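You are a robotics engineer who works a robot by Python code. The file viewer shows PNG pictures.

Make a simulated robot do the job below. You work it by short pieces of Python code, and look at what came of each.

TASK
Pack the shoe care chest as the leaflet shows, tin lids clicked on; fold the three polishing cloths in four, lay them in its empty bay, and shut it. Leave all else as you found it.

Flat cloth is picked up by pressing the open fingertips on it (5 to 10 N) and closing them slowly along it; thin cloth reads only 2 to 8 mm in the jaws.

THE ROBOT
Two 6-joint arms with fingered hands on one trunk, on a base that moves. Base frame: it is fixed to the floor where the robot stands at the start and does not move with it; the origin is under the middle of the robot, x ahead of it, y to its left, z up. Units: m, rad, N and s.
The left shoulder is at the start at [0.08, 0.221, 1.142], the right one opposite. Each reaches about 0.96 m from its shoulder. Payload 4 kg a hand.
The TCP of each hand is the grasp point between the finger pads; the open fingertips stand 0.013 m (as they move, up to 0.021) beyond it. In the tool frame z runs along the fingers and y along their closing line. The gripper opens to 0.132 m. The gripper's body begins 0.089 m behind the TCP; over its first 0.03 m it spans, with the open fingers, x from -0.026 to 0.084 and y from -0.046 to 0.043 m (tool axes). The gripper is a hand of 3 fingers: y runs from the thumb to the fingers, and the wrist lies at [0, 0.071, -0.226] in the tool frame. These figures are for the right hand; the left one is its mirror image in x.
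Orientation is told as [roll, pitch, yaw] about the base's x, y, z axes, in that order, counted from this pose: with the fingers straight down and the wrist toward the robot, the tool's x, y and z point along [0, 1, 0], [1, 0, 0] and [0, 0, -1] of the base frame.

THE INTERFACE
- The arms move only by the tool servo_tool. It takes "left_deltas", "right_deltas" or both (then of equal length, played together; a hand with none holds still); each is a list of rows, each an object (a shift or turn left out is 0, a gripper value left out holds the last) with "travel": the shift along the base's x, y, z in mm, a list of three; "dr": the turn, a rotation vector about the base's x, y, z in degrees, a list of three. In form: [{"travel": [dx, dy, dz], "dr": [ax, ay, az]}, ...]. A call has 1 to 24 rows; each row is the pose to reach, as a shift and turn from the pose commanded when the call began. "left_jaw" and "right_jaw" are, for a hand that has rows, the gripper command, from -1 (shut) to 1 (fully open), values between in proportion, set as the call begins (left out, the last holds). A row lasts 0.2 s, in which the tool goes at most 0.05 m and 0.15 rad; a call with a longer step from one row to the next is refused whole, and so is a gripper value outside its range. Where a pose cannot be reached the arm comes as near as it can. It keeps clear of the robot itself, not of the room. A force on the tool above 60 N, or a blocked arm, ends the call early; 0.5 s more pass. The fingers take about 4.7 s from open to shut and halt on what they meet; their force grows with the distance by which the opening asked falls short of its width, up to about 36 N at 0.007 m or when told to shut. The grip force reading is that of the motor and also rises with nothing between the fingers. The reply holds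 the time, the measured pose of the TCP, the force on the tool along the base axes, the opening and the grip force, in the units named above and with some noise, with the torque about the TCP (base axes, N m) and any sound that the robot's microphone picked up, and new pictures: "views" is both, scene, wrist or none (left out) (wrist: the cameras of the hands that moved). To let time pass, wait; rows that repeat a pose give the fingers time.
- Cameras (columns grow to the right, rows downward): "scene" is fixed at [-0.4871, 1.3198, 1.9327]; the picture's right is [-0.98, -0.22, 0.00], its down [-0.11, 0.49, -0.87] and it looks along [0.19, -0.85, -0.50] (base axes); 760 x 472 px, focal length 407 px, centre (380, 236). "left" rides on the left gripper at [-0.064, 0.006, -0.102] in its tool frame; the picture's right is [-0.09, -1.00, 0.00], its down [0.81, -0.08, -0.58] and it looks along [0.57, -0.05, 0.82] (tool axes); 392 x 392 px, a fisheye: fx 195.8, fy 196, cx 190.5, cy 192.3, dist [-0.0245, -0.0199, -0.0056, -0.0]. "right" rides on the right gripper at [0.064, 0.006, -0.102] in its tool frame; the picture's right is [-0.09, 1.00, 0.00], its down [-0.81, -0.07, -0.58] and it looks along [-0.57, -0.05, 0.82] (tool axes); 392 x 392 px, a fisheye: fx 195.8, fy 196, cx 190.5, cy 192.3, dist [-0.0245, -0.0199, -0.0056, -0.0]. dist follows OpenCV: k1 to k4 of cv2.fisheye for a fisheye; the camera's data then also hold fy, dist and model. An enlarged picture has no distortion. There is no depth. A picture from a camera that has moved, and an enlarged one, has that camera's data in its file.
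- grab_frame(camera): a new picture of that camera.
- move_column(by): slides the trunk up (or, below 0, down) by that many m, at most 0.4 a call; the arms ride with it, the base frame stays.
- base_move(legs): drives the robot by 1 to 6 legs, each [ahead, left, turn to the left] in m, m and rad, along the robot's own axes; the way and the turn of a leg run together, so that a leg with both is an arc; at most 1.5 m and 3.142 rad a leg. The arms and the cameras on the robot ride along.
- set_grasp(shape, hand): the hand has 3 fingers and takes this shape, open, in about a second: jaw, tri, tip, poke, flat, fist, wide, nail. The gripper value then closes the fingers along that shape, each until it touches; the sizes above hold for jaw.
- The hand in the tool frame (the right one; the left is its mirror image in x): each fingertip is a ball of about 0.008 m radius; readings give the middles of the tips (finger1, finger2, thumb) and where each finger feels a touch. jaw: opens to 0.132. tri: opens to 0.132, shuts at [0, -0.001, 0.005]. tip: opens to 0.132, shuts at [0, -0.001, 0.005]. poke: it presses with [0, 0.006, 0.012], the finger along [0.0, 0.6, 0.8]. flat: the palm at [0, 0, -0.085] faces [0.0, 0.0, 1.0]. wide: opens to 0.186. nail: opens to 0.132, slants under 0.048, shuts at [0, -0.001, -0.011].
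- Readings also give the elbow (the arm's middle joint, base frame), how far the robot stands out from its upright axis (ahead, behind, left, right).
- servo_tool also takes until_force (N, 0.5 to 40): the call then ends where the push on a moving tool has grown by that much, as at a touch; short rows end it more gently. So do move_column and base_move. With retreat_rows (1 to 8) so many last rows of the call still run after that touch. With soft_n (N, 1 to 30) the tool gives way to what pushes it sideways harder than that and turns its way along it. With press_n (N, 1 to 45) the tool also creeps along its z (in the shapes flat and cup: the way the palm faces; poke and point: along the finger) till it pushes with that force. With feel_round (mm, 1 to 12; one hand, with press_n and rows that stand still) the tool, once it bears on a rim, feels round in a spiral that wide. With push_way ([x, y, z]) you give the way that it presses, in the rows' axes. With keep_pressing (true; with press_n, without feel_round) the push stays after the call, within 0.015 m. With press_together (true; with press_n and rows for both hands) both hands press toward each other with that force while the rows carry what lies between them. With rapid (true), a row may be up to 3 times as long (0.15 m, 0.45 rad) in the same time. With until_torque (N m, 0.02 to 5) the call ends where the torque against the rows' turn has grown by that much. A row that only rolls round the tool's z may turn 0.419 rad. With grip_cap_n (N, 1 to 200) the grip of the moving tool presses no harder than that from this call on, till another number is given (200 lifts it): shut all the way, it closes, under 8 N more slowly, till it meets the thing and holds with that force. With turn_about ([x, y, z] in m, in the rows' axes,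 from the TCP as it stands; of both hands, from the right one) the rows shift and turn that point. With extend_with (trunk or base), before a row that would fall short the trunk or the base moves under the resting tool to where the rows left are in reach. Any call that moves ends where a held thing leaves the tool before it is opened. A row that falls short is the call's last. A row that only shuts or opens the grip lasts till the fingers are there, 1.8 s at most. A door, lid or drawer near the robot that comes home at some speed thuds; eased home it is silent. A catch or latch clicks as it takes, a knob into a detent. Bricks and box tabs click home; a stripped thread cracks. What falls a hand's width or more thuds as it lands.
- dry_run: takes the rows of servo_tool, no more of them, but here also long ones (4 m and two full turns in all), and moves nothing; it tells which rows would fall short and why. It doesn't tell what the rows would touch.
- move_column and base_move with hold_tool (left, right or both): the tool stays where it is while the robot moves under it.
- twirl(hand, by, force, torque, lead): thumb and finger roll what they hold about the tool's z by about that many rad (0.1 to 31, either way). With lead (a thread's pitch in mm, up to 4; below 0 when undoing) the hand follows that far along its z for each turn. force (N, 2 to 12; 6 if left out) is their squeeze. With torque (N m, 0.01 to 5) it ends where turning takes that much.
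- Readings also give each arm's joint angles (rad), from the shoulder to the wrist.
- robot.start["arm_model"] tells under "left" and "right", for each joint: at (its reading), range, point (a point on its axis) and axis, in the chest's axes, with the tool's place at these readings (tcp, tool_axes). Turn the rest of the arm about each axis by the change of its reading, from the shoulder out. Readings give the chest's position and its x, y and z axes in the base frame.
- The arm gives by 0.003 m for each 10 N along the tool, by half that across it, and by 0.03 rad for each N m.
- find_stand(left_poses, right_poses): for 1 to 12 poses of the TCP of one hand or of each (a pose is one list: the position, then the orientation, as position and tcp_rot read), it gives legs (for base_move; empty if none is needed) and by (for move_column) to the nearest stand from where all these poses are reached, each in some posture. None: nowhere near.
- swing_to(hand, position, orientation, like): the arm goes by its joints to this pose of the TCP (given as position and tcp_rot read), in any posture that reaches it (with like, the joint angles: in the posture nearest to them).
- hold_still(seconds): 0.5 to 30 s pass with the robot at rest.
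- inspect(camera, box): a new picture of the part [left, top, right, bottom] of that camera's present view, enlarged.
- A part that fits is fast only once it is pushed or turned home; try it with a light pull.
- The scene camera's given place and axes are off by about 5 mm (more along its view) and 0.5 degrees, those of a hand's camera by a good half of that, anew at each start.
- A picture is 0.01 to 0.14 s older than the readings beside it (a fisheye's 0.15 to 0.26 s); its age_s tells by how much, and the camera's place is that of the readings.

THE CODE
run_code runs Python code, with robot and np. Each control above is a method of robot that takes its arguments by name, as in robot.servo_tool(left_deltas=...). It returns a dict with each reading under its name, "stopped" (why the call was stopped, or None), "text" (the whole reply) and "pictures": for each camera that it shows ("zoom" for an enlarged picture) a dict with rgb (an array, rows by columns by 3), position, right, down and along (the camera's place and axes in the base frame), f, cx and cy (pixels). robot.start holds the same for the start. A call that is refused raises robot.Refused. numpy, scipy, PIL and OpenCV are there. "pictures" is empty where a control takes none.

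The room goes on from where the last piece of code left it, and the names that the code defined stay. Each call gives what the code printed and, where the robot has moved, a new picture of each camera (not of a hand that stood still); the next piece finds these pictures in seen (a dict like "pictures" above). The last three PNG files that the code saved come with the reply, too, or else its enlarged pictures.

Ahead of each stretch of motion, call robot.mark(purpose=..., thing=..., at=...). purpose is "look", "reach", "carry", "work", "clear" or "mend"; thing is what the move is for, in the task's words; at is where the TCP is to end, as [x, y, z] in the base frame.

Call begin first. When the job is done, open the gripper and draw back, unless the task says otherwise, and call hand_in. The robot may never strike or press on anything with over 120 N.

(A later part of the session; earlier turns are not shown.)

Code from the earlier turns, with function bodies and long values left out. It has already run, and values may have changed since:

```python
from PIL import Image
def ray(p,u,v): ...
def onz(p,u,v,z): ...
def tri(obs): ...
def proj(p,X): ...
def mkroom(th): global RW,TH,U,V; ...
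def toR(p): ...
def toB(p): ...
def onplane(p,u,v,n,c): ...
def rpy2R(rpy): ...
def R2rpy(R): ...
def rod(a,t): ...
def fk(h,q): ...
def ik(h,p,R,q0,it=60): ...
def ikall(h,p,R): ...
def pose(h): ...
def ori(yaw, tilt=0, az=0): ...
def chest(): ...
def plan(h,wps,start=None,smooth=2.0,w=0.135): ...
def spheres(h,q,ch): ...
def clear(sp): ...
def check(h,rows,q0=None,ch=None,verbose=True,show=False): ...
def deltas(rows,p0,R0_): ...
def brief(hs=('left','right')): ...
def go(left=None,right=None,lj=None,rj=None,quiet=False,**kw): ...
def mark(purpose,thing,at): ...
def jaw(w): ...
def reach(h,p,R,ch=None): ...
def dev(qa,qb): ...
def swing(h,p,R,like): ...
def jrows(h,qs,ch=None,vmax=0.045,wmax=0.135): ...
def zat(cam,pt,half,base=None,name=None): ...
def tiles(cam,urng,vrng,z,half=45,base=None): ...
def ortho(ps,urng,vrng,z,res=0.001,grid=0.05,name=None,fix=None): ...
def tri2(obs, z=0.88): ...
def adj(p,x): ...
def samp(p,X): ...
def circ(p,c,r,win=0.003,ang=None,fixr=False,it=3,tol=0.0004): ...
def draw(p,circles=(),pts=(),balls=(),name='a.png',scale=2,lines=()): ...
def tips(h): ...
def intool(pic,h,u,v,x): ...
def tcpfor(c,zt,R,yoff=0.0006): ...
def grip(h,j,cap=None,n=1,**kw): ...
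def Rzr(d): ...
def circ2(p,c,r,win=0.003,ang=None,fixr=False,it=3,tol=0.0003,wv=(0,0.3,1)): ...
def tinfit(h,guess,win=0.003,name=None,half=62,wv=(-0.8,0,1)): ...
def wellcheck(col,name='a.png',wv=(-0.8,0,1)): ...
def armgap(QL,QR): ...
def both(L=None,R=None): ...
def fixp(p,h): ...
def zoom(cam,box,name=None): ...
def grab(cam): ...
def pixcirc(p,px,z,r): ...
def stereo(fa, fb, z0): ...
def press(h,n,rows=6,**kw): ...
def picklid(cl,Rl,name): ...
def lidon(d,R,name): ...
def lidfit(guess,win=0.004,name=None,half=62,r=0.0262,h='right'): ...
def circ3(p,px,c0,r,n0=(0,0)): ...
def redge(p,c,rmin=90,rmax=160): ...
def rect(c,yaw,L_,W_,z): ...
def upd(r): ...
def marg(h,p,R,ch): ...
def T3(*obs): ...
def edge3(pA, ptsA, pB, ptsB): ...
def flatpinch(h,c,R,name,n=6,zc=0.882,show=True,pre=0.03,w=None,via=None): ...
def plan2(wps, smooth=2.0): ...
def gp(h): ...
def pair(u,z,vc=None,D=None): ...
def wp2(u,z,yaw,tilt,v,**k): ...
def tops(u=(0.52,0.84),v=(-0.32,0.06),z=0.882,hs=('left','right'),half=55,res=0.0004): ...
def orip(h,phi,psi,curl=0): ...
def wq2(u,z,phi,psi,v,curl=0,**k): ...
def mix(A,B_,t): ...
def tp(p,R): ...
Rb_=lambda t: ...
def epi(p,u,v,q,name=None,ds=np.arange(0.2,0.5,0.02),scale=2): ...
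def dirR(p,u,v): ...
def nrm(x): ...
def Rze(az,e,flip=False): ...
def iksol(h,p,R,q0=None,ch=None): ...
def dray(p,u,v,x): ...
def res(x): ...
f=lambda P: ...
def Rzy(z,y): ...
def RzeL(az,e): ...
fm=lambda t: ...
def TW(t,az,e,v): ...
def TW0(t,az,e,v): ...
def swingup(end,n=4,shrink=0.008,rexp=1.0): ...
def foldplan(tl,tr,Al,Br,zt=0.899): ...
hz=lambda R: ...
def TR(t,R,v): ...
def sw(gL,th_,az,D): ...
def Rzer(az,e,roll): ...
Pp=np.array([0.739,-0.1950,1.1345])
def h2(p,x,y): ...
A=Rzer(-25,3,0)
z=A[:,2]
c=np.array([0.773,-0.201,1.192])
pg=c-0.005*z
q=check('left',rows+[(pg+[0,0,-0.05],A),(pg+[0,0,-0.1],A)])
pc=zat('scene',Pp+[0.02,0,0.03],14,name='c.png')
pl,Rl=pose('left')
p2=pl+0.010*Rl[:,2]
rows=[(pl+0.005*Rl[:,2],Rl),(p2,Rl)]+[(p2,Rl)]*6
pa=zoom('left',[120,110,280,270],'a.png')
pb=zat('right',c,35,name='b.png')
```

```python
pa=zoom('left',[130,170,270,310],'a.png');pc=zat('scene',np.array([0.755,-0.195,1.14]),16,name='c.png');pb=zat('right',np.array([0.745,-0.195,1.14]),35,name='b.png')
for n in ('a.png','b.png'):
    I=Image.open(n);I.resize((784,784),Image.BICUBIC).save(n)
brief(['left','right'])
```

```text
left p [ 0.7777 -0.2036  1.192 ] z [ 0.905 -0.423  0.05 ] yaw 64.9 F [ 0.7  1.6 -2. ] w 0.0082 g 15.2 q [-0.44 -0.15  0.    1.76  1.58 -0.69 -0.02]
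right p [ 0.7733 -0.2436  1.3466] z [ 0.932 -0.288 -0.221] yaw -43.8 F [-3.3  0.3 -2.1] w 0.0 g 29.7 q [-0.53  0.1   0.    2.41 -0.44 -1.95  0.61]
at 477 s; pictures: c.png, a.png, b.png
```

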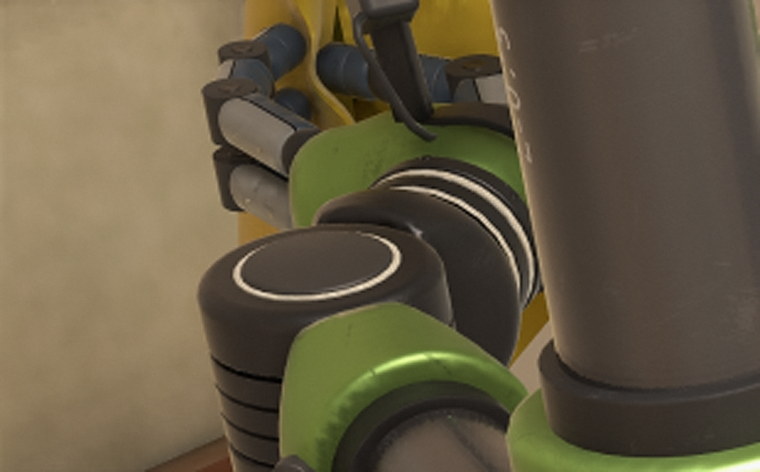

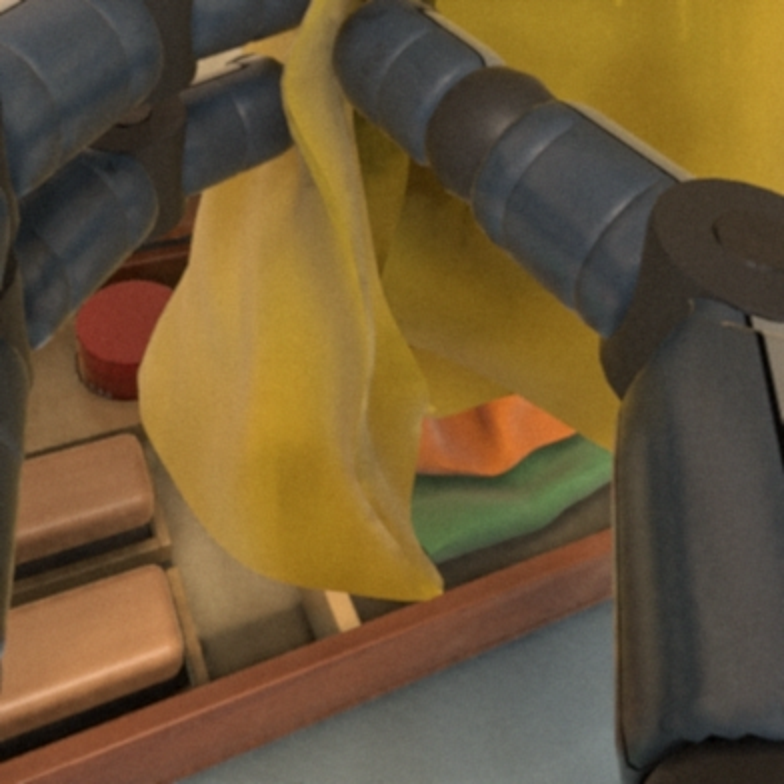

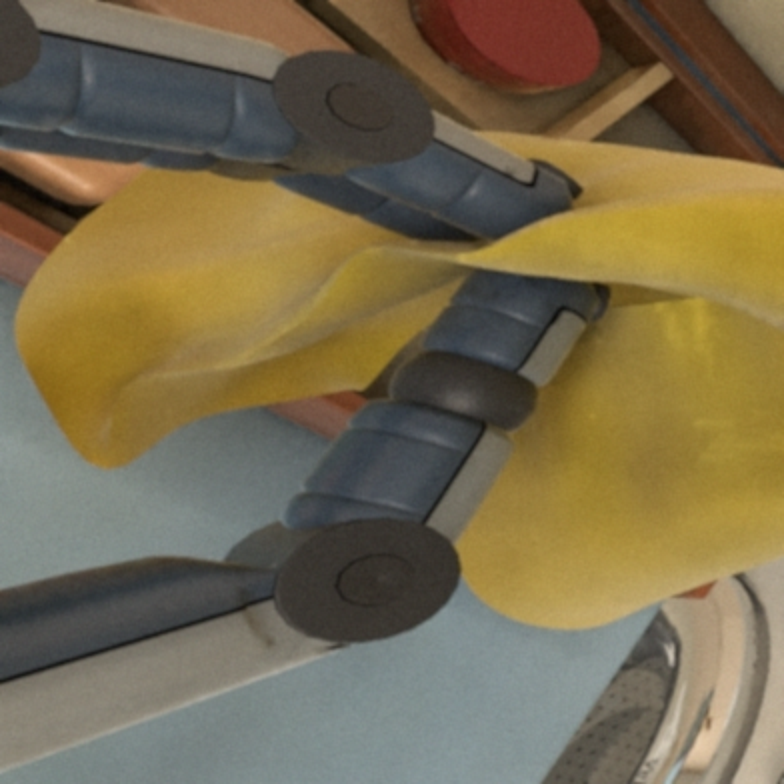

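```python
pl,Rl=pose('left');A=RzeL(-32,28)
rows=plan('left',[(pl,Rl,0.02,3),(pl-0.035*Rl[:,2]+[0,0,-0.01],Rl,0.014),(np.array([0.705,-0.168,1.14]),mix(Rl,A,0.5),0.025),(np.array([0.692,-0.162,1.09]),A,0.025)],smooth=1.6)
q=check('left',rows);assert q[1]<1e-3
mark('reach','corner of the yellow cloth',rows[-1][0])
r=go(rows,None,lj=jaw(0.046))
```

```text
left rows 12 ikerr 0.0000 margin 0.63 (4, 11) dq 0.25 qend [-0.35 -0.09  0.    1.07  2.23 -1.32 -1.11] [('wrist-table', 0.036, 11), ('hand-table', 0.08, 11), ('fore-table', 0.089, 11)]
["left joints allow a turn about the tool's z of: [1.222, -1.047]"]
left p [ 0.6921 -0.1614  1.0902] z [ 0.75  -0.466  0.47 ] yaw 58.1 F [ 0.2  2.6 -2.7] w 0.0451 g 0.0 q [-0.35 -0.1   0.    1.08  2.23 -1.32 -1.11]
at 481 s; pictures: scene, left
```

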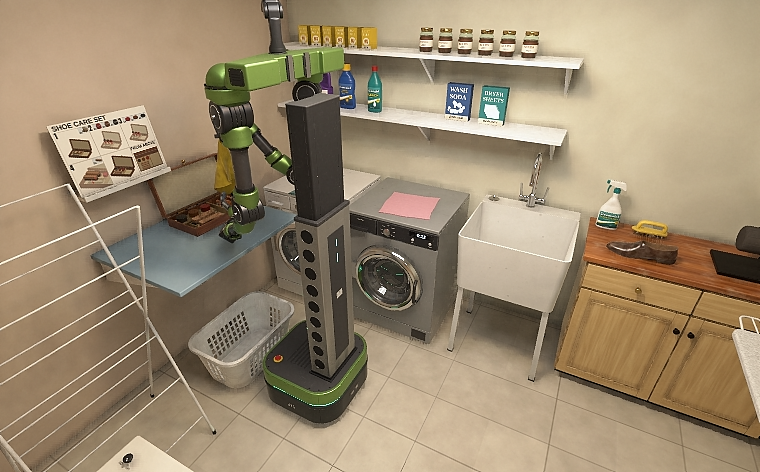

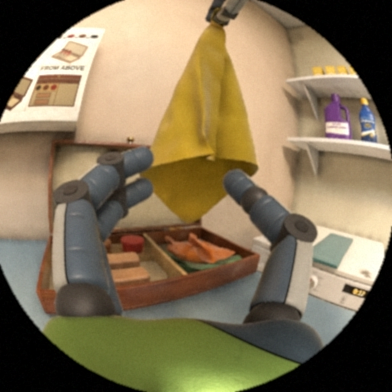

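```python
pa=zoom('left',[120,40,300,220],'a.png');pc=zat('scene',np.array([0.755,-0.2,1.14]),16,name='c.png');pb=zat('right',np.array([0.745,-0.2,1.13]),40,name='b.png')
for n in ('a.png','b.png'):
    I=Image.open(n);I.resize((784,784),Image.BICUBIC).save(n)
```

```text
at 482 s; pictures: c.png, a.png, b.png
```

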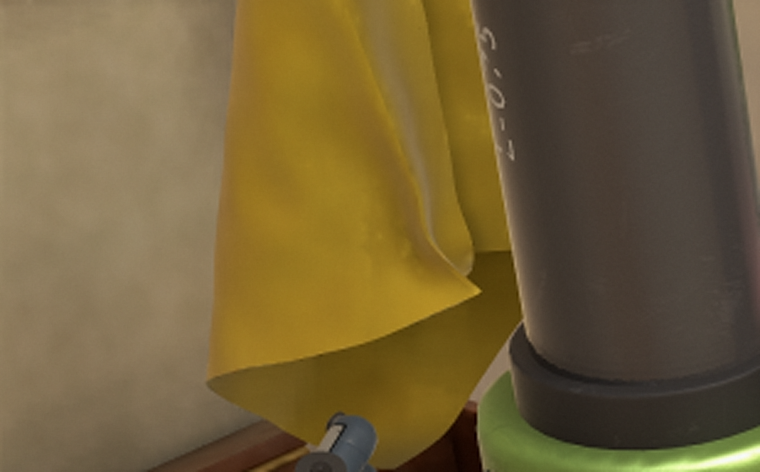

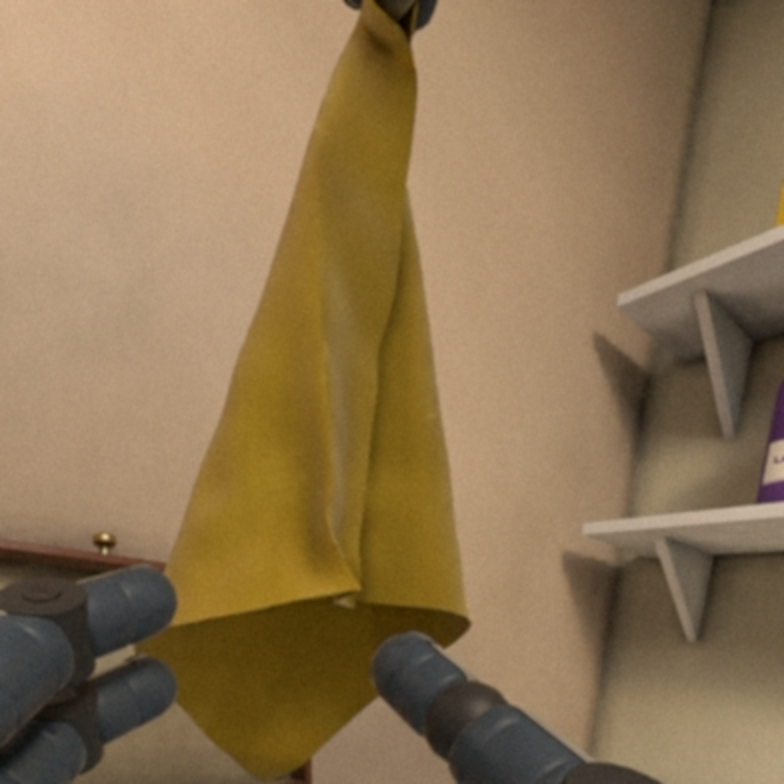

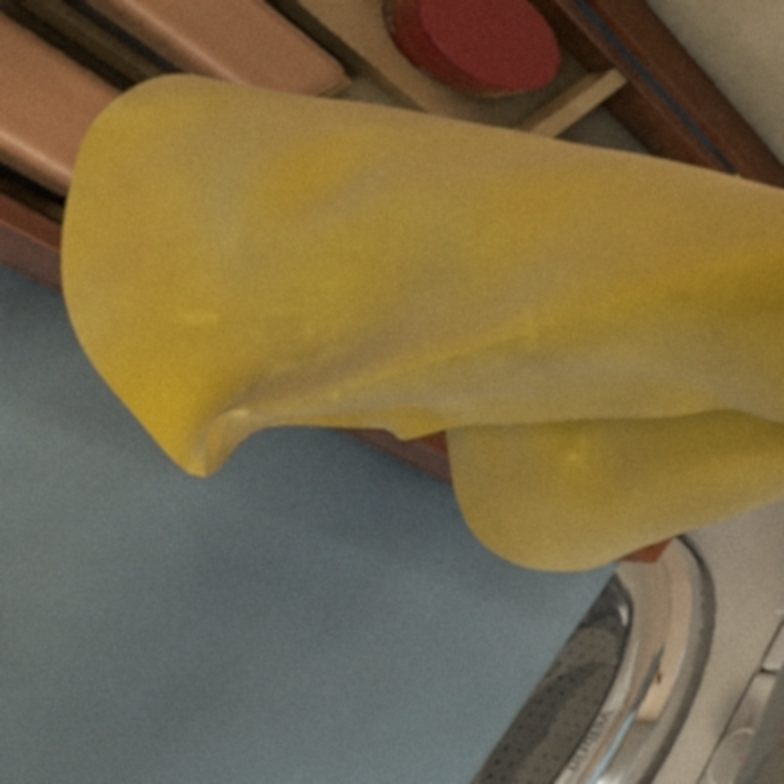

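```python
pa1=pa;pb1=pb;pc1=pc
X=T3(h2(pa,360,588),(pc,481,292),h2(pb,200,475));print('front tip',X)
print('hem left',T3(h2(pa,140,645),(pc,207,382)))
pa=zoom('left',[190,135,235,180],'a.png');pc=zat('scene',X[0]+[0,0,0.01],7,name='c.png');pb=zat('right',X[0]+[0.01,0,0.01],18,name='b.png')
for n in ('a.png','b.png'):
    I=Image.open(n);I.resize((784,784),Image.BICUBIC).save(n)
```

```text
front tip (array([ 0.7387, -0.2237,  1.1149]), [0.0014, 0.0009, 0.0013])
hem left (array([ 0.822 , -0.1746,  1.0851]), [0.0033, 0.0033])
at 482 s; pictures: c.png, a.png, b.png
```

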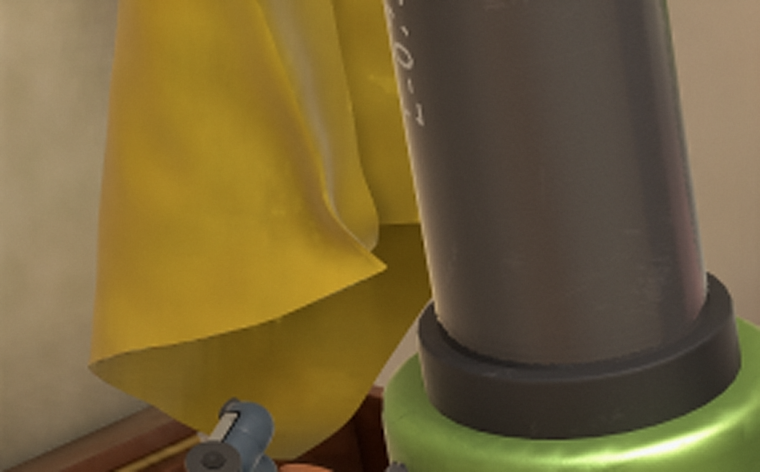

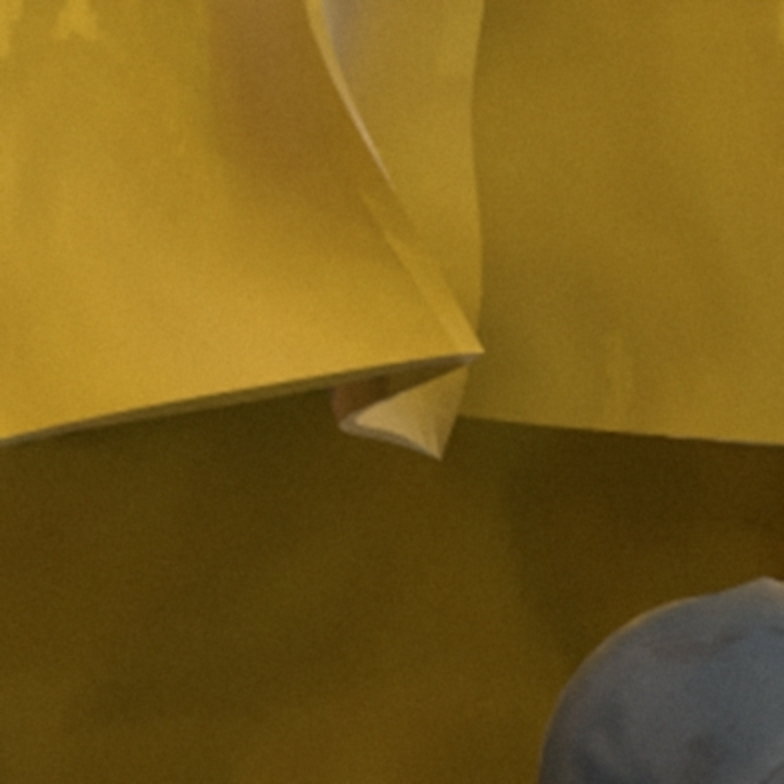

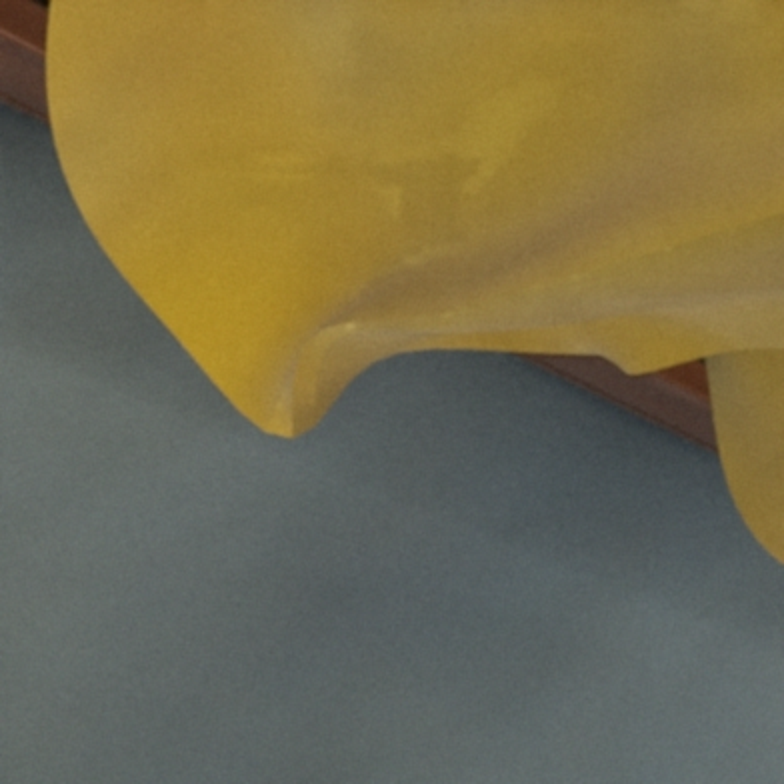

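```python
print('R',T3(h2(pa,483,352),(pc,386,267),h2(pb,290,436)))
print('tip?',T3(h2(pa,440,458),h2(pb,632,374)))
print('kink',T3(h2(pa,385,180),(pc,330,205)),T3(h2(pa,385,180),h2(pb,335,326)))
print('edgeB low',T3(h2(pa,481,290),(pc,377,238)))
print('hem A');print(edge3(pa,[(200,191),(150,197),(100,203),(50,211),(5,219)],pb,[(140,217),(120,207),(90,175),(60,140),(40,110),(25,70),(22,30)]))
print('edge B');print(edge3(pc,[(377,238),(372,205),(355,165),(348,100),(335,40)],pa1,[(180,298),(181,270),(184,240),(189,200),(191,170),(198,140),(203,110)]))
print('ridge');print(edge3(pc,[(360,243),(332,212),(320,170),(297,110),(275,50)],pa1,[(178,292),(170,275),(165,255),(164,230),(163,190),(161,150),(158,110)]))
```

```text
R (array([ 0.739 , -0.2241,  1.1148]), [0.0015, 0.0007, 0.0012])
tip? (array([ 0.7651, -0.2468,  1.1101]), [0.0002, 0.0002])
kink (array([ 0.762 , -0.2312,  1.1288]), [0.0035, 0.0035]) (array([ 0.7486, -0.2186,  1.1261]), [0.0044, 0.0044])
edgeB low (array([ 0.7463, -0.2303,  1.1203]), [0.0012, 0.0012])
hem A
[[ 0.7405 -0.2205  1.113   0.    ]
 [ 0.7433 -0.2146  1.1116  0.    ]
 [ 0.7466 -0.2091  1.1103  0.    ]
 [ 0.75   -0.2038  1.1087  0.0001]
 [ 0.7535 -0.1992  1.1072  0.    ]]
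edge B
[[ 0.6804 -0.1712  1.1551  0.0001]
 [ 0.6895 -0.1795  1.161   0.    ]
 [ 0.7003 -0.1874  1.1694  0.0014]
 [ 0.7184 -0.2046  1.1812  0.0008]
 [ 0.7368 -0.2208  1.192   0.0012]]
ridge
[[ 0.7374 -0.214   1.1263  0.    ]
 [ 0.7083 -0.1802  1.1548  0.    ]
 [ 0.7241 -0.1926  1.1612  0.    ]
 [ 0.7201 -0.1849  1.1844  0.    ]
 [ 0.7274 -0.1874  1.2017  0.    ]]
at 482 s; pictures: none, as the robot has not moved
```

```python
pr,Rr=pose('right');gr=pr+0.005*Rr[:,2];print(gr,Rr[:,2],Rr[:,1])
Z=np.array([0,0,1.])
for ang,pitch,roll in ((-60,13,0),(-80,13,0),(-100,13,0),(-100,23,0),(-50,5,-35),(-60,10,-35),(-30,0,-60),(-40,0,-45)):
    B0=rod(Rr[:,2],np.radians(roll))@Rr
    hx=nrm(np.cross(B0[:,2],Z));B0=rod(hx,np.radians(pitch))@B0
    B_=rod(Z,np.radians(ang))@B0
    for g in ([0.76,-0.28,1.345],[0.70,-0.30,1.345],[0.66,-0.34,1.345],[0.72,-0.36,1.345]):
        g=np.array(g);rows=plan('right',[(g-0.005*B_[:,2],B_,0.03)]);q,er,mm,Q=check('right',rows,verbose=False)
        print(ang,pitch,roll,g,B_[:,2].round(2),B_[:,1].round(2),'err %.3f m %.2f'%(er,mm),q.round(2))
```

```text
[ 0.7773 -0.2449  1.3458] [ 0.932  -0.2877 -0.2204] [ 0.1768 -0.17    0.9695]
-60 13 0 [ 0.76  -0.28   1.345] [ 0.22 -0.97  0.  ] [-0.11 -0.02  0.99] err 0.059 m 0.00 [-0.64  0.41  0.    1.76 -1.08 -2.01  1.38]
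-60 13 0 [ 0.7   -0.3    1.345] [ 0.22 -0.97  0.  ] [-0.11 -0.02  0.99] err 0.086 m 0.00 [-0.69  0.28  0.    1.97 -1.15 -2.01  1.31]
-60 13 0 [ 0.66  -0.34   1.345] [ 0.22 -0.97  0.  ] [-0.11 -0.02  0.99] err 0.090 m 0.00 [-0.68  0.15  0.    2.15 -1.19 -2.01  1.25]
-60 13 0 [ 0.72  -0.36   1.345] [ 0.22 -0.97  0.  ] [-0.11 -0.02  0.99] err 0.048 m 0.00 [-0.54  0.23  0.    2.03 -1.1  -2.01  1.24]
-80 13 0 [ 0.76  -0.28   1.345] [-0.12 -0.99  0.  ] [-0.11  0.02  0.99] err 0.119 m 0.00 [-0.57  0.6   0.    1.46 -1.06 -2.01  1.65]
-80 13 0 [ 0.7   -0.3    1.345] [-0.12 -0.99  0.  ] [-0.11  0.02  0.99] err 0.150 m 0.00 [-0.62  0.45  0.    1.72 -1.17 -2.01  1.53]
-80 13 0 [ 0.66  -0.34   1.345] [-0.12 -0.99  0.  ] [-0.11  0.02  0.99] err 0.155 m 0.00 [-0.6   0.33  0.    1.92 -1.25 -2.01  1.41]
-80 13 0 [ 0.72  -0.36   1.345] [-0.12 -0.99  0.  ] [-0.11  0.02  0.99] err 0.113 m 0.00 [-0.48  0.41  0.    1.77 -1.15 -2.01  1.45]
-100 13 0 [ 0.76  -0.28   1.345] [-0.46 -0.89  0.  ] [-0.1   0.05  0.99] err 0.166 m 0.00 [-0.48  0.79  0.    1.14 -0.91 -2.01  2.01]
-100 13 0 [ 0.7   -0.3    1.345] [-0.46 -0.89  0.  ] [-0.1   0.05  0.99] err 0.208 m 0.00 [-0.52  0.63  0.    1.46 -1.08 -2.01  1.81]
-100 13 0 [ 0.66  -0.34   1.345] [-0.46 -0.89  0.  ] [-0.1   0.05  0.99] err 0.217 m 0.00 [-0.5   0.49  0.    1.69 -1.22 -2.01  1.63]
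-100 13 0 [ 0.72  -0.36   1.345] [-0.46 -0.89  0.  ] [-0.1   0.05  0.99] err 0.173 m 0.00 [-0.4   0.59  0.    1.5  -1.1  -2.01  1.72]
-100 23 0 [ 0.76  -0.28   1.345] [-0.45 -0.88  0.18] [-0.02  0.21  0.98] err 0.162 m 0.00 [-0.49  0.79  0.    1.   -1.03 -2.01  1.98]
-100 23 0 [ 0.7   -0.3    1.345] [-0.45 -0.88  0.18] [-0.02  0.21  0.98] err 0.199 m 0.00 [-0.53  0.6   0.    1.35 -1.21 -2.01  1.76]
-100 23 0 [ 0.66  -0.34   1.345] [-0.45 -0.88  0.18] [-0.02  0.21  0.98] err 0.202 m 0.00 [-0.51  0.46  0.    1.6  -1.35 -2.01  1.58]
-100 23 0 [ 0.72  -0.36   1.345] [-0.45 -0.88  0.18] [-0.02  0.21  0.98] err 0.160 m 0.00 [-0.4   0.56  0.    1.4  -1.23 -2.01  1.67]
-50 5 -35 [ 0.76  -0.28   1.345] [ 0.38 -0.91 -0.13] [0.49 0.08 0.87] err 0.177 m 0.00 [-0.66  0.45  0.    1.8  -1.22 -2.01  0.64]
-50 5 -35 [ 0.7   -0.3    1.345] [ 0.38 -0.91 -0.13] [0.49 0.08 0.87] err 0.206 m 0.00 [-0.73  0.33  0.    2.01 -1.35 -2.01  0.53]
-50 5 -35 [ 0.66  -0.34   1.345] [ 0.38 -0.91 -0.13] [0.49 0.08 0.87] err 0.209 m 0.00 [-0.73  0.2   0.    2.19 -1.43 -2.01  0.43]
-50 5 -35 [ 0.72  -0.36   1.345] [ 0.38 -0.91 -0.13] [0.49 0.08 0.87] err 0.162 m 0.00 [-0.56  0.28  0.    2.07 -1.29 -2.01  0.46]
-60 10 -35 [ 0.76  -0.28   1.345] [ 0.22 -0.97 -0.05] [0.48 0.07 0.88] err 0.195 m 0.00 [-0.65  0.53  0.    1.62 -1.24 -2.01  0.81]
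-60 10 -35 [ 0.7   -0.3    1.345] [ 0.22 -0.97 -0.05] [0.48 0.07 0.88] err 0.224 m 0.00 [-0.71  0.39  0.    1.85 -1.39 -2.01  0.67]
-60 10 -35 [ 0.66  -0.34   1.345] [ 0.22 -0.97 -0.05] [0.48 0.07 0.88] err 0.226 m 0.00 [-0.71  0.26  0.    2.04 -1.49 -2.01  0.56]
-60 10 -35 [ 0.72  -0.36   1.345] [ 0.22 -0.97 -0.05] [0.48 0.07 0.88] err 0.179 m 0.00 [-0.55  0.34  0.    1.91 -1.35 -2.01  0.61]
-30 0 -60 [ 0.76  -0.28   1.345] [ 0.66 -0.72 -0.22] [0.68 0.45 0.58] err 0.136 m 0.00 [-0.68  0.33  0.    1.98 -1.45 -2.01 -0.14]
-30 0 -60 [ 0.7   -0.3    1.345] [ 0.66 -0.72 -0.22] [0.68 0.45 0.58] err 0.157 m 0.00 [-0.75  0.2   0.    2.17 -1.56 -2.01 -0.22]
-30 0 -60 [ 0.66  -0.34   1.345] [ 0.66 -0.72 -0.22] [0.68 0.45 0.58] err 0.155 m 0.00 [-0.74  0.07  0.    2.33 -1.6  -2.01 -0.28]
-30 0 -60 [ 0.72  -0.36   1.345] [ 0.66 -0.72 -0.22] [0.68 0.45 0.58] err 0.113 m 0.00 [-0.56  0.15  0.    2.23 -1.44 -2.01 -0.26]
-40 0 -45 [ 0.76  -0.28   1.345] [ 0.53 -0.82 -0.22] [0.62 0.19 0.76] err 0.180 m 0.00 [-0.68  0.41  0.    1.91 -1.3  -2.01  0.27]
-40 0 -45 [ 0.7   -0.3    1.345] [ 0.53 -0.82 -0.22] [0.62 0.19 0.76] err 0.206 m 0.00 [-0.75  0.28  0.    2.11 -1.44 -2.01  0.16]
-40 0 -45 [ 0.66  -0.34   1.345] [ 0.53 -0.82 -0.22] [0.62 0.19 0.76] err 0.207 m 0.00 [-0.75  0.16  0.    2.28 -1.51 -2.01  0.07]
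-40 0 -45 [ 0.72  -0.36   1.345] [ 0.53 -0.82 -0.22] [0.62 0.19 0.76] err 0.160 m 0.00 [-0.56  0.24  0.    2.17 -1.34 -2.01  0.1 ]
at 482 s; pictures: none, as the robot has not moved
```

```python
for ang,pitch in ((120,0),(140,0),(160,0),(140,13),(160,13),(175,13)):
    hx=nrm(np.cross(Rr[:,2],Z));B0=rod(hx,np.radians(pitch))@Rr
    for g in ([0.70,-0.20,1.345],[0.62,-0.15,1.345],[0.62,-0.05,1.345],[0.55,-0.15,1.345]):
        g=np.array(g);wps=[]
        for t in (0.33,0.66,1):
            B_=rod(Z,np.radians(ang*t))@mix(Rr,B0,t);wps.append((gr+(g-gr)*t-0.005*B_[:,2],B_,0.03))
        rows=plan('right',wps);q,er,mm,Q=check('right',rows,verbose=False)
        print(ang,pitch,g,B_[:,2].round(2),'err %.3f m %.2f'%(er,mm),q.round(2))
for az in (-80,-100,-115,-130):
  for e in (15,30):
    for g in ([0.70,-0.2,1.125],[0.63,-0.15,1.125],[0.63,-0.05,1.125]):
        A=RzeL(az,e);rows=plan('left',[(np.array(g),A,0.03)]);q,er,mm,Q=check('left',rows,verbose=False)
        print(az,e,g,'err %.3f m %.2f'%(er,mm),q.round(2))
```

```text
120 0 [ 0.7   -0.2    1.345] [-0.22  0.95 -0.22] err 0.172 m 0.00 [ 0.17  0.42  0.    1.97  1.03 -2.01 -1.1 ]
120 0 [ 0.62  -0.15   1.345] [-0.22  0.95 -0.22] err 0.171 m 0.00 [ 0.07  0.24  0.    2.25  1.1  -2.01 -0.9 ]
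120 0 [ 0.62  -0.05   1.345] [-0.22  0.95 -0.22] err 0.105 m 0.00 [-0.23  0.25  0.    2.2   0.94 -2.01 -0.81]
120 0 [ 0.55  -0.15   1.345] [-0.22  0.95 -0.22] err 0.189 m 0.00 [ 0.11  0.1   0.    2.46  1.2  -2.01 -0.82]
140 0 [ 0.7   -0.2    1.345] [-0.53  0.82 -0.22] err 0.218 m 0.00 [ 0.1   0.58  0.    1.73  0.97 -2.01 -1.41]
140 0 [ 0.62  -0.15   1.345] [-0.53  0.82 -0.22] err 0.223 m 0.00 [ 0.02  0.4   0.    2.03  1.14 -2.01 -1.14]
140 0 [ 0.62  -0.05   1.345] [-0.53  0.82 -0.22] err 0.157 m 0.00 [-0.25  0.41  0.    1.97  1.   -2.01 -1.07]
140 0 [ 0.55  -0.15   1.345] [-0.53  0.82 -0.22] err 0.242 m 0.00 [ 0.04  0.26  0.    2.26  1.3  -2.01 -0.98]
160 0 [ 0.7   -0.2    1.345] [-0.78  0.59 -0.22] err 0.251 m 0.00 [-0.    0.74  0.    1.47  0.77 -2.01 -1.81]
160 0 [ 0.62  -0.15   1.345] [-0.78  0.59 -0.22] err 0.271 m 0.00 [-0.07  0.56  0.    1.81  1.07 -2.01 -1.43]
160 0 [ 0.62  -0.05   1.345] [-0.78  0.59 -0.22] err 0.204 m 0.00 [-0.3   0.58  0.    1.72  0.96 -2.01 -1.38]
160 0 [ 0.55  -0.15   1.345] [-0.78  0.59 -0.22] err 0.291 m 0.00 [-0.05  0.42  0.    2.06  1.32 -2.01 -1.19]
140 13 [ 0.7   -0.2    1.345] [-0.54  0.84  0.  ] err 0.184 m 0.00 [ 0.12  0.53  0.    1.6   1.15 -2.01 -1.37]
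140 13 [ 0.62  -0.15   1.345] [-0.54  0.84  0.  ] err 0.175 m 0.00 [ 0.03  0.33  0.    1.92  1.27 -2.01 -1.15]
140 13 [ 0.62  -0.05   1.345] [-0.54  0.84  0.  ] err 0.101 m 0.00 [-0.22  0.34  0.    1.88  1.16 -2.01 -1.09]
140 13 [ 0.55  -0.15   1.345] [-0.54  0.84  0.  ] err 0.186 m 0.00 [ 0.05  0.17  0.    2.15  1.37 -2.01 -1.04]
160 13 [ 0.7   -0.2    1.345] [-0.8  0.6  0. ] err 0.237 m 0.00 [ 0.02  0.72  0.    1.31  0.96 -2.01 -1.74]
160 13 [ 0.62  -0.15   1.345] [-0.8  0.6  0. ] err 0.240 m 0.00 [-0.05  0.51  0.    1.67  1.23 -2.01 -1.39]
160 13 [ 0.62  -0.05   1.345] [-0.8  0.6  0. ] err 0.168 m 0.00 [-0.28  0.53  0.    1.6   1.14 -2.01 -1.35]
160 13 [ 0.55  -0.15   1.345] [-0.8  0.6  0. ] err 0.252 m 0.00 [-0.05  0.35  0.    1.93  1.41 -2.01 -1.19]
175 13 [ 0.7   -0.2    1.345] [-0.93  0.38  0.  ] err 0.256 m 0.00 [-0.07  0.86  0.    1.08  0.69 -2.01 -2.12]
175 13 [ 0.62  -0.15   1.345] [-0.93  0.38  0.  ] err 0.283 m 0.00 [-0.14  0.64  0.    1.49  1.1  -2.01 -1.64]
175 13 [ 0.62  -0.05   1.345] [-0.93  0.38  0.  ] err 0.211 m 0.00 [-0.35  0.67  0.    1.38  1.03 -2.01 -1.6 ]
175 13 [ 0.55  -0.15   1.345] [-0.93  0.38  0.  ] err 0.299 m 0.00 [-0.13  0.47  0.    1.77  1.38 -2.01 -1.35]
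-80 15 [0.7, -0.2, 1.125] err 0.000 m 0.01 [-0.16  0.23  0.    0.96  1.63 -1.99 -0.49]
-80 15 [0.63, -0.15, 1.125] err 0.032 m 0.00 [-0.05  0.01  0.    1.26  1.63 -2.01 -0.41]
-80 15 [0.63, -0.05, 1.125] err 0.150 m 0.00 [ 0.28  0.04  0.    1.22  1.52 -2.01 -0.42]
-80 30 [0.7, -0.2, 1.125] err 0.039 m 0.00 [-0.21  0.47  0.    0.38  1.64 -2.01 -0.97]
-80 30 [0.63, -0.15, 1.125] err 0.062 m 0.00 [-0.1   0.12  0.    0.94  1.72 -2.01 -0.73]
-80 30 [0.63, -0.05, 1.125] err 0.170 m 0.00 [ 0.23  0.15  0.    0.89  1.55 -2.01 -0.73]
-100 15 [0.7, -0.2, 1.125] err 0.090 m 0.00 [-0.17  0.72  0.    0.12  1.23 -2.01 -0.93]
-100 15 [0.63, -0.15, 1.125] err 0.153 m 0.00 [-0.06  0.26  0.    0.94  1.45 -2.01 -0.51]
-100 15 [0.63, -0.05, 1.125] err 0.256 m 0.00 [ 0.24  0.3   0.    0.9   1.25 -2.01 -0.61]
-100 30 [0.7, -0.2, 1.125] err 0.112 m 0.00 [-0.2   0.52  0.    0.45  1.45 -2.01 -0.87]
-100 30 [0.63, -0.15, 1.125] err 0.156 m 0.00 [-0.12  0.61  0.    0.08  1.17 -2.01 -1.23]
-100 30 [0.63, -0.05, 1.125] err 0.208 m 0.00 [ 0.14  0.6   0.    0.15  0.93 -2.01 -1.29]
-115 15 [0.7, -0.2, 1.125] err 0.126 m 0.00 [-0.2   0.63  0.    0.43  1.13 -2.01 -0.8 ]
-115 15 [0.63, -0.15, 1.125] err 0.204 m 0.00 [-0.1   0.54  0.    0.49  1.08 -2.01 -0.86]
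-115 15 [0.63, -0.05, 1.125] err 0.256 m 0.00 [ 0.11  0.62  0.    0.38  0.73 -2.01 -1.13]
-115 30 [0.7, -0.2, 1.125] err 0.177 m 0.00 [-0.2   0.54  0.    0.52  1.37 -2.01 -0.77]
-115 30 [0.63, -0.15, 1.125] err 0.184 m 0.00 [-0.14  0.51  0.    0.43  1.1  -2.01 -1.04]
-115 30 [0.63, -0.05, 1.125] err 0.277 m 0.00 [ 0.08  0.73  0.    0.03  0.72 -2.01 -1.41]
-130 15 [0.7, -0.2, 1.125] err 0.218 m 0.00 [-0.23  0.89  0.    0.03  0.86 -2.01 -1.09]
-130 15 [0.63, -0.15, 1.125] err 0.238 m 0.00 [-0.18  0.83  0.    0.03  0.72 -2.01 -1.22]
-130 15 [0.63, -0.05, 1.125] err 0.273 m 0.00 [-0.01  0.89  0.    0.03  0.37 -2.01 -1.48]
-130 30 [0.7, -0.2, 1.125] err 0.219 m 0.00 [-0.24  0.64  0.    0.43  1.09 -2.01 -0.95]
-130 30 [0.63, -0.15, 1.125] err 0.283 m 0.00 [-0.17  0.74  0.    0.12  0.92 -2.01 -1.21]
-130 30 [0.63, -0.05, 1.125] err 0.313 m 0.00 [-0.03  0.79  0.    0.03  0.44 -2.01 -1.59]
at 482 s; pictures: none, as the robot has not moved
```

```python
brief(['left','right'])
A=RzeL(-20,22);z=A[:,2]
c=np.array([0.761,-0.2185,1.131]);pg=c-0.005*z
rows=plan('left',[(pg-0.035*z,A,0.02),(pg,A,0.012)],smooth=1.5)
q=check('left',rows);assert q[1]<1e-3
print(both(rows,None))
mark('mend','flatten the kinked corner of the yellow cloth',pg)
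r=go(rows,None)
print(tips('left'))
pa=zoom('left',[120,90,280,250],'a.png');pb=zat('right',c,35,name='b.png')
```

```text
left p [ 0.6921 -0.1614  1.0902] z [ 0.75  -0.466  0.47 ] yaw 58.1 F [ 0.2  2.6 -2.7] w 0.0451 g 0.0 q [-0.35 -0.1   0.    1.08  2.23 -1.32 -1.11]
right p [ 0.7727 -0.2434  1.3469] z [ 0.932 -0.288 -0.22 ] yaw -43.9 F [-3.4  0.7 -1.7] w 0.0 g 30.2 q [-0.53  0.1   0.    2.41 -0.44 -1.95  0.61]
left rows 8 ikerr 0.0000 margin 0.38 (4, 4) dq 0.14 qend [-0.56 -0.04  0.    1.23  2.45 -0.84 -1.15] [('wrist-table', 0.04, 0), ('hand-table', 0.084, 0), ('fore-table', 0.093, 0)]
left rows 8 ikerr 0.0000 margin 0.38 (4, 4) dq 0.14 qend [-0.56 -0.04  0.    1.23  2.45 -0.84 -1.15] [('wrist-table', 0.04, 0), ('hand-table', 0.084, 0), ('fore-table', 0.093, 0)]
arm gap 0.157 ('fing', 'fing', 7)
0.15734510747887875
["left joints allow a turn about the tool's z of: [0.873, -0.698]"]
left p [ 0.7564 -0.2169  1.1289] z [ 0.87  -0.319  0.375] yaw 69.8 F [ 0.9  1.8 -2.7] w 0.0451 g 0.2 q [-0.56 -0.05  0.    1.24  2.45 -0.84 -1.15]
[array([ 0.7676, -0.1888,  1.1417]), array([ 0.7753, -0.1918,  1.1192]), array([ 0.7487, -0.2483,  1.1303])]
at 485 s; pictures: scene, left, a.png, b.png
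```

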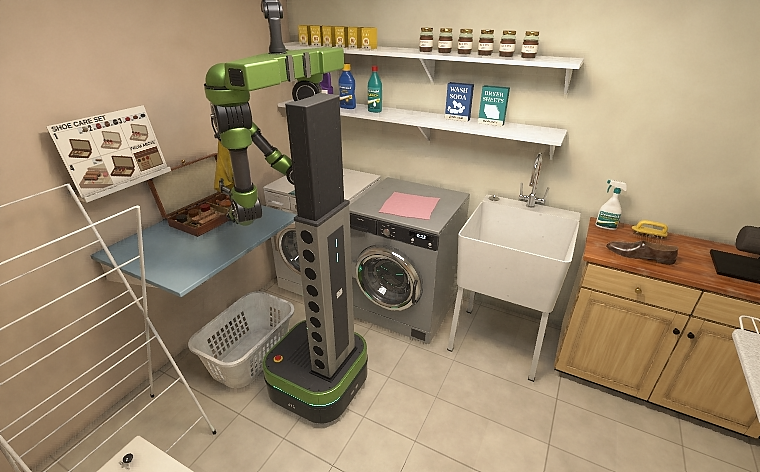

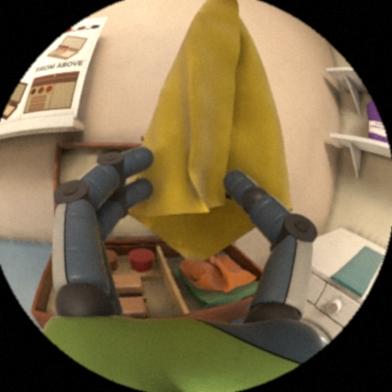

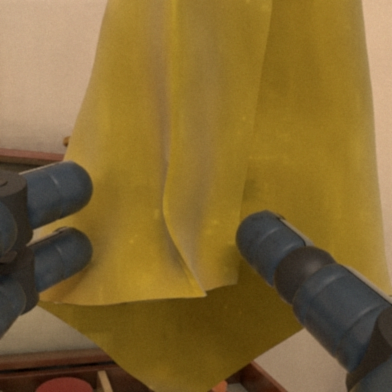

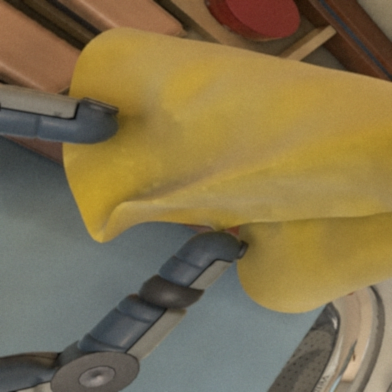

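```python
r=grip('left',jaw(0.004),cap=15,n=6)
pa=zoom('left',[130,130,250,250],'a.png');pb=zat('right',c,35,name='b.png')
for n in ('a.png','b.png'):
    I=Image.open(n);I.resize((784,784),Image.BICUBIC).save(n)
```

```text
None [] t 487.9 tips [[-0.0119, 0.0101, 0.0052], [0.0114, 0.0097, 0.0039], [0.0, -0.0076, 0.0027]]
left p [ 0.7567 -0.2175  1.1291] z [ 0.87  -0.319  0.375] yaw 69.8 F [ 0.7  2.3 -2.8] w 0.0042 g 1.8 q [-0.56 -0.05  0.    1.24  2.45 -0.84 -1.15]
at 488 s; pictures: scene, left, a.png, b.png
```

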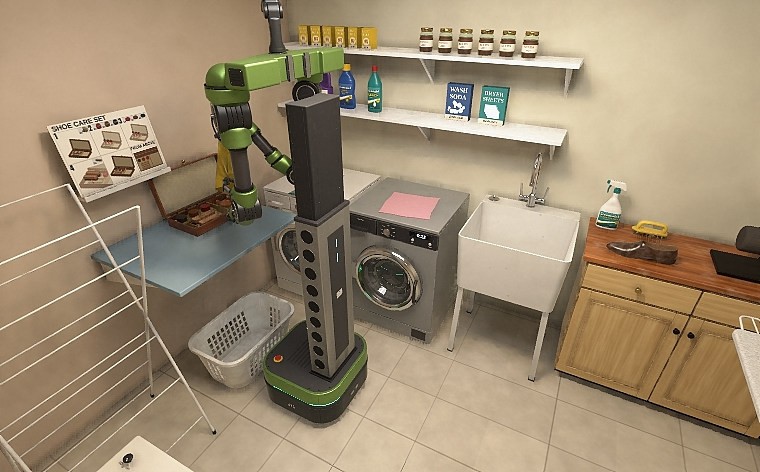

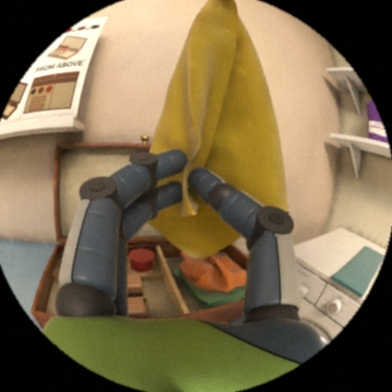

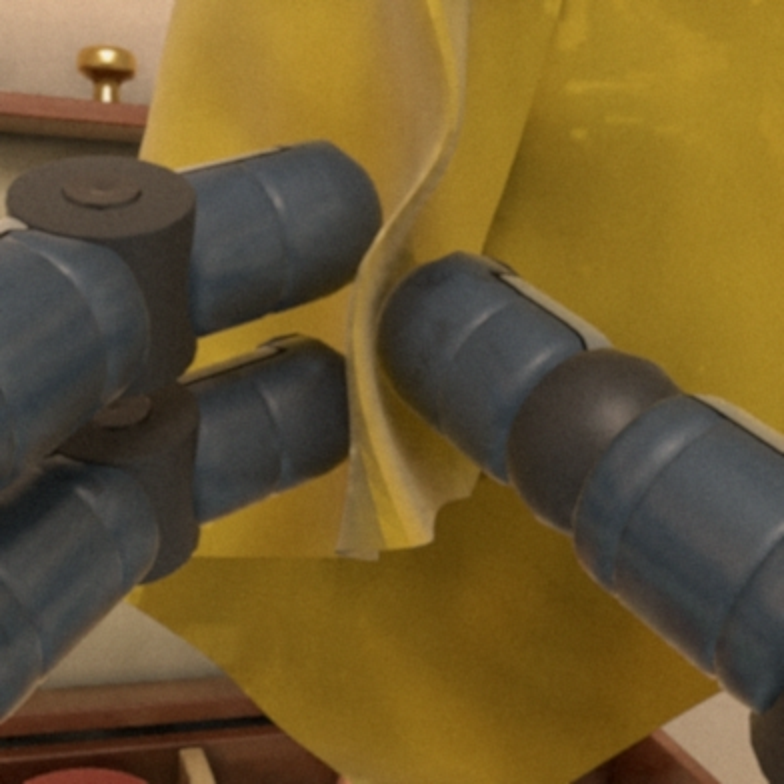

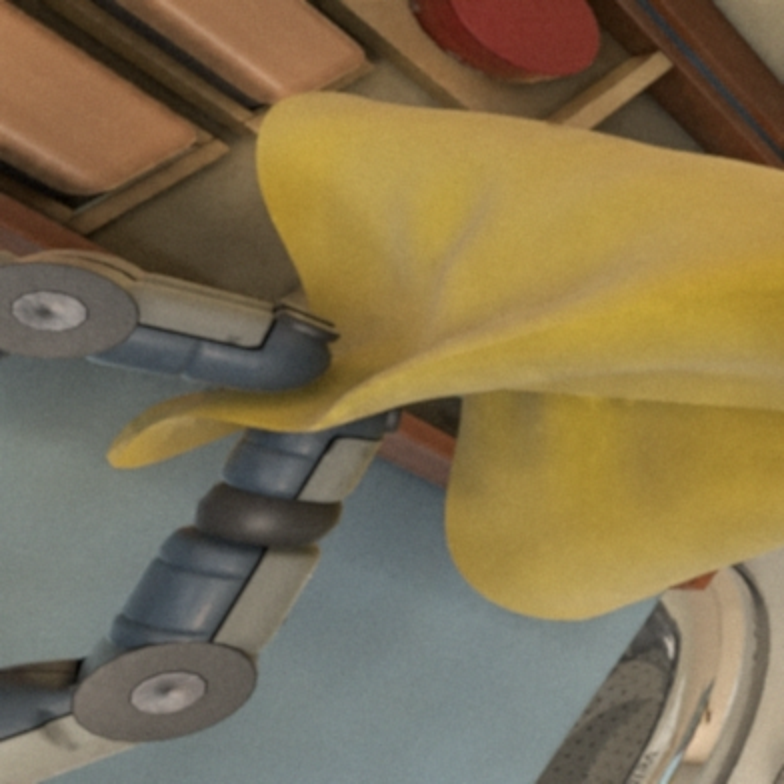

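```python
pl,Rl=pose('left')
rows=plan('left',[(pl,Rl,0.02,2),(pl-0.025*Rl[:,2],Rl,0.006)],smooth=1.5)
mark('mend','let the corner of the yellow cloth spring flat',rows[-1][0])
r=go(rows,None,lj=jaw(0.046))
```

```text
["left joints allow a turn about the tool's z of: [0.873, -0.698]"]
left p [ 0.7348 -0.2092  1.1198] z [ 0.87  -0.319  0.375] yaw 69.8 F [ 0.9  2.3 -2.9] w 0.0466 g 0.2 q [-0.58 -0.09  0.    1.26  2.48 -0.85 -1.19]
at 490 s; pictures: scene, left
```

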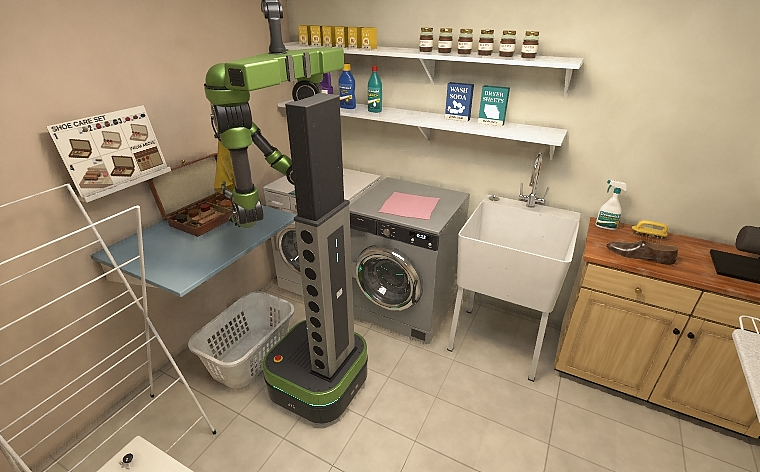

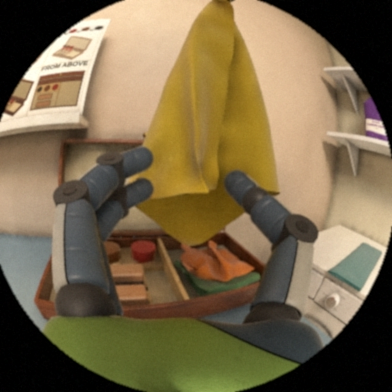

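```python
pa=zoom('left',[130,100,270,240],'a.png');pb=zat('right',c,35,name='b.png');pc=zat('scene',c,12,name='c.png')
for n in ('a.png','b.png'):
    I=Image.open(n);I.resize((784,784),Image.BICUBIC).save(n)
```

```text
at 490 s; pictures: c.png, a.png, b.png
```

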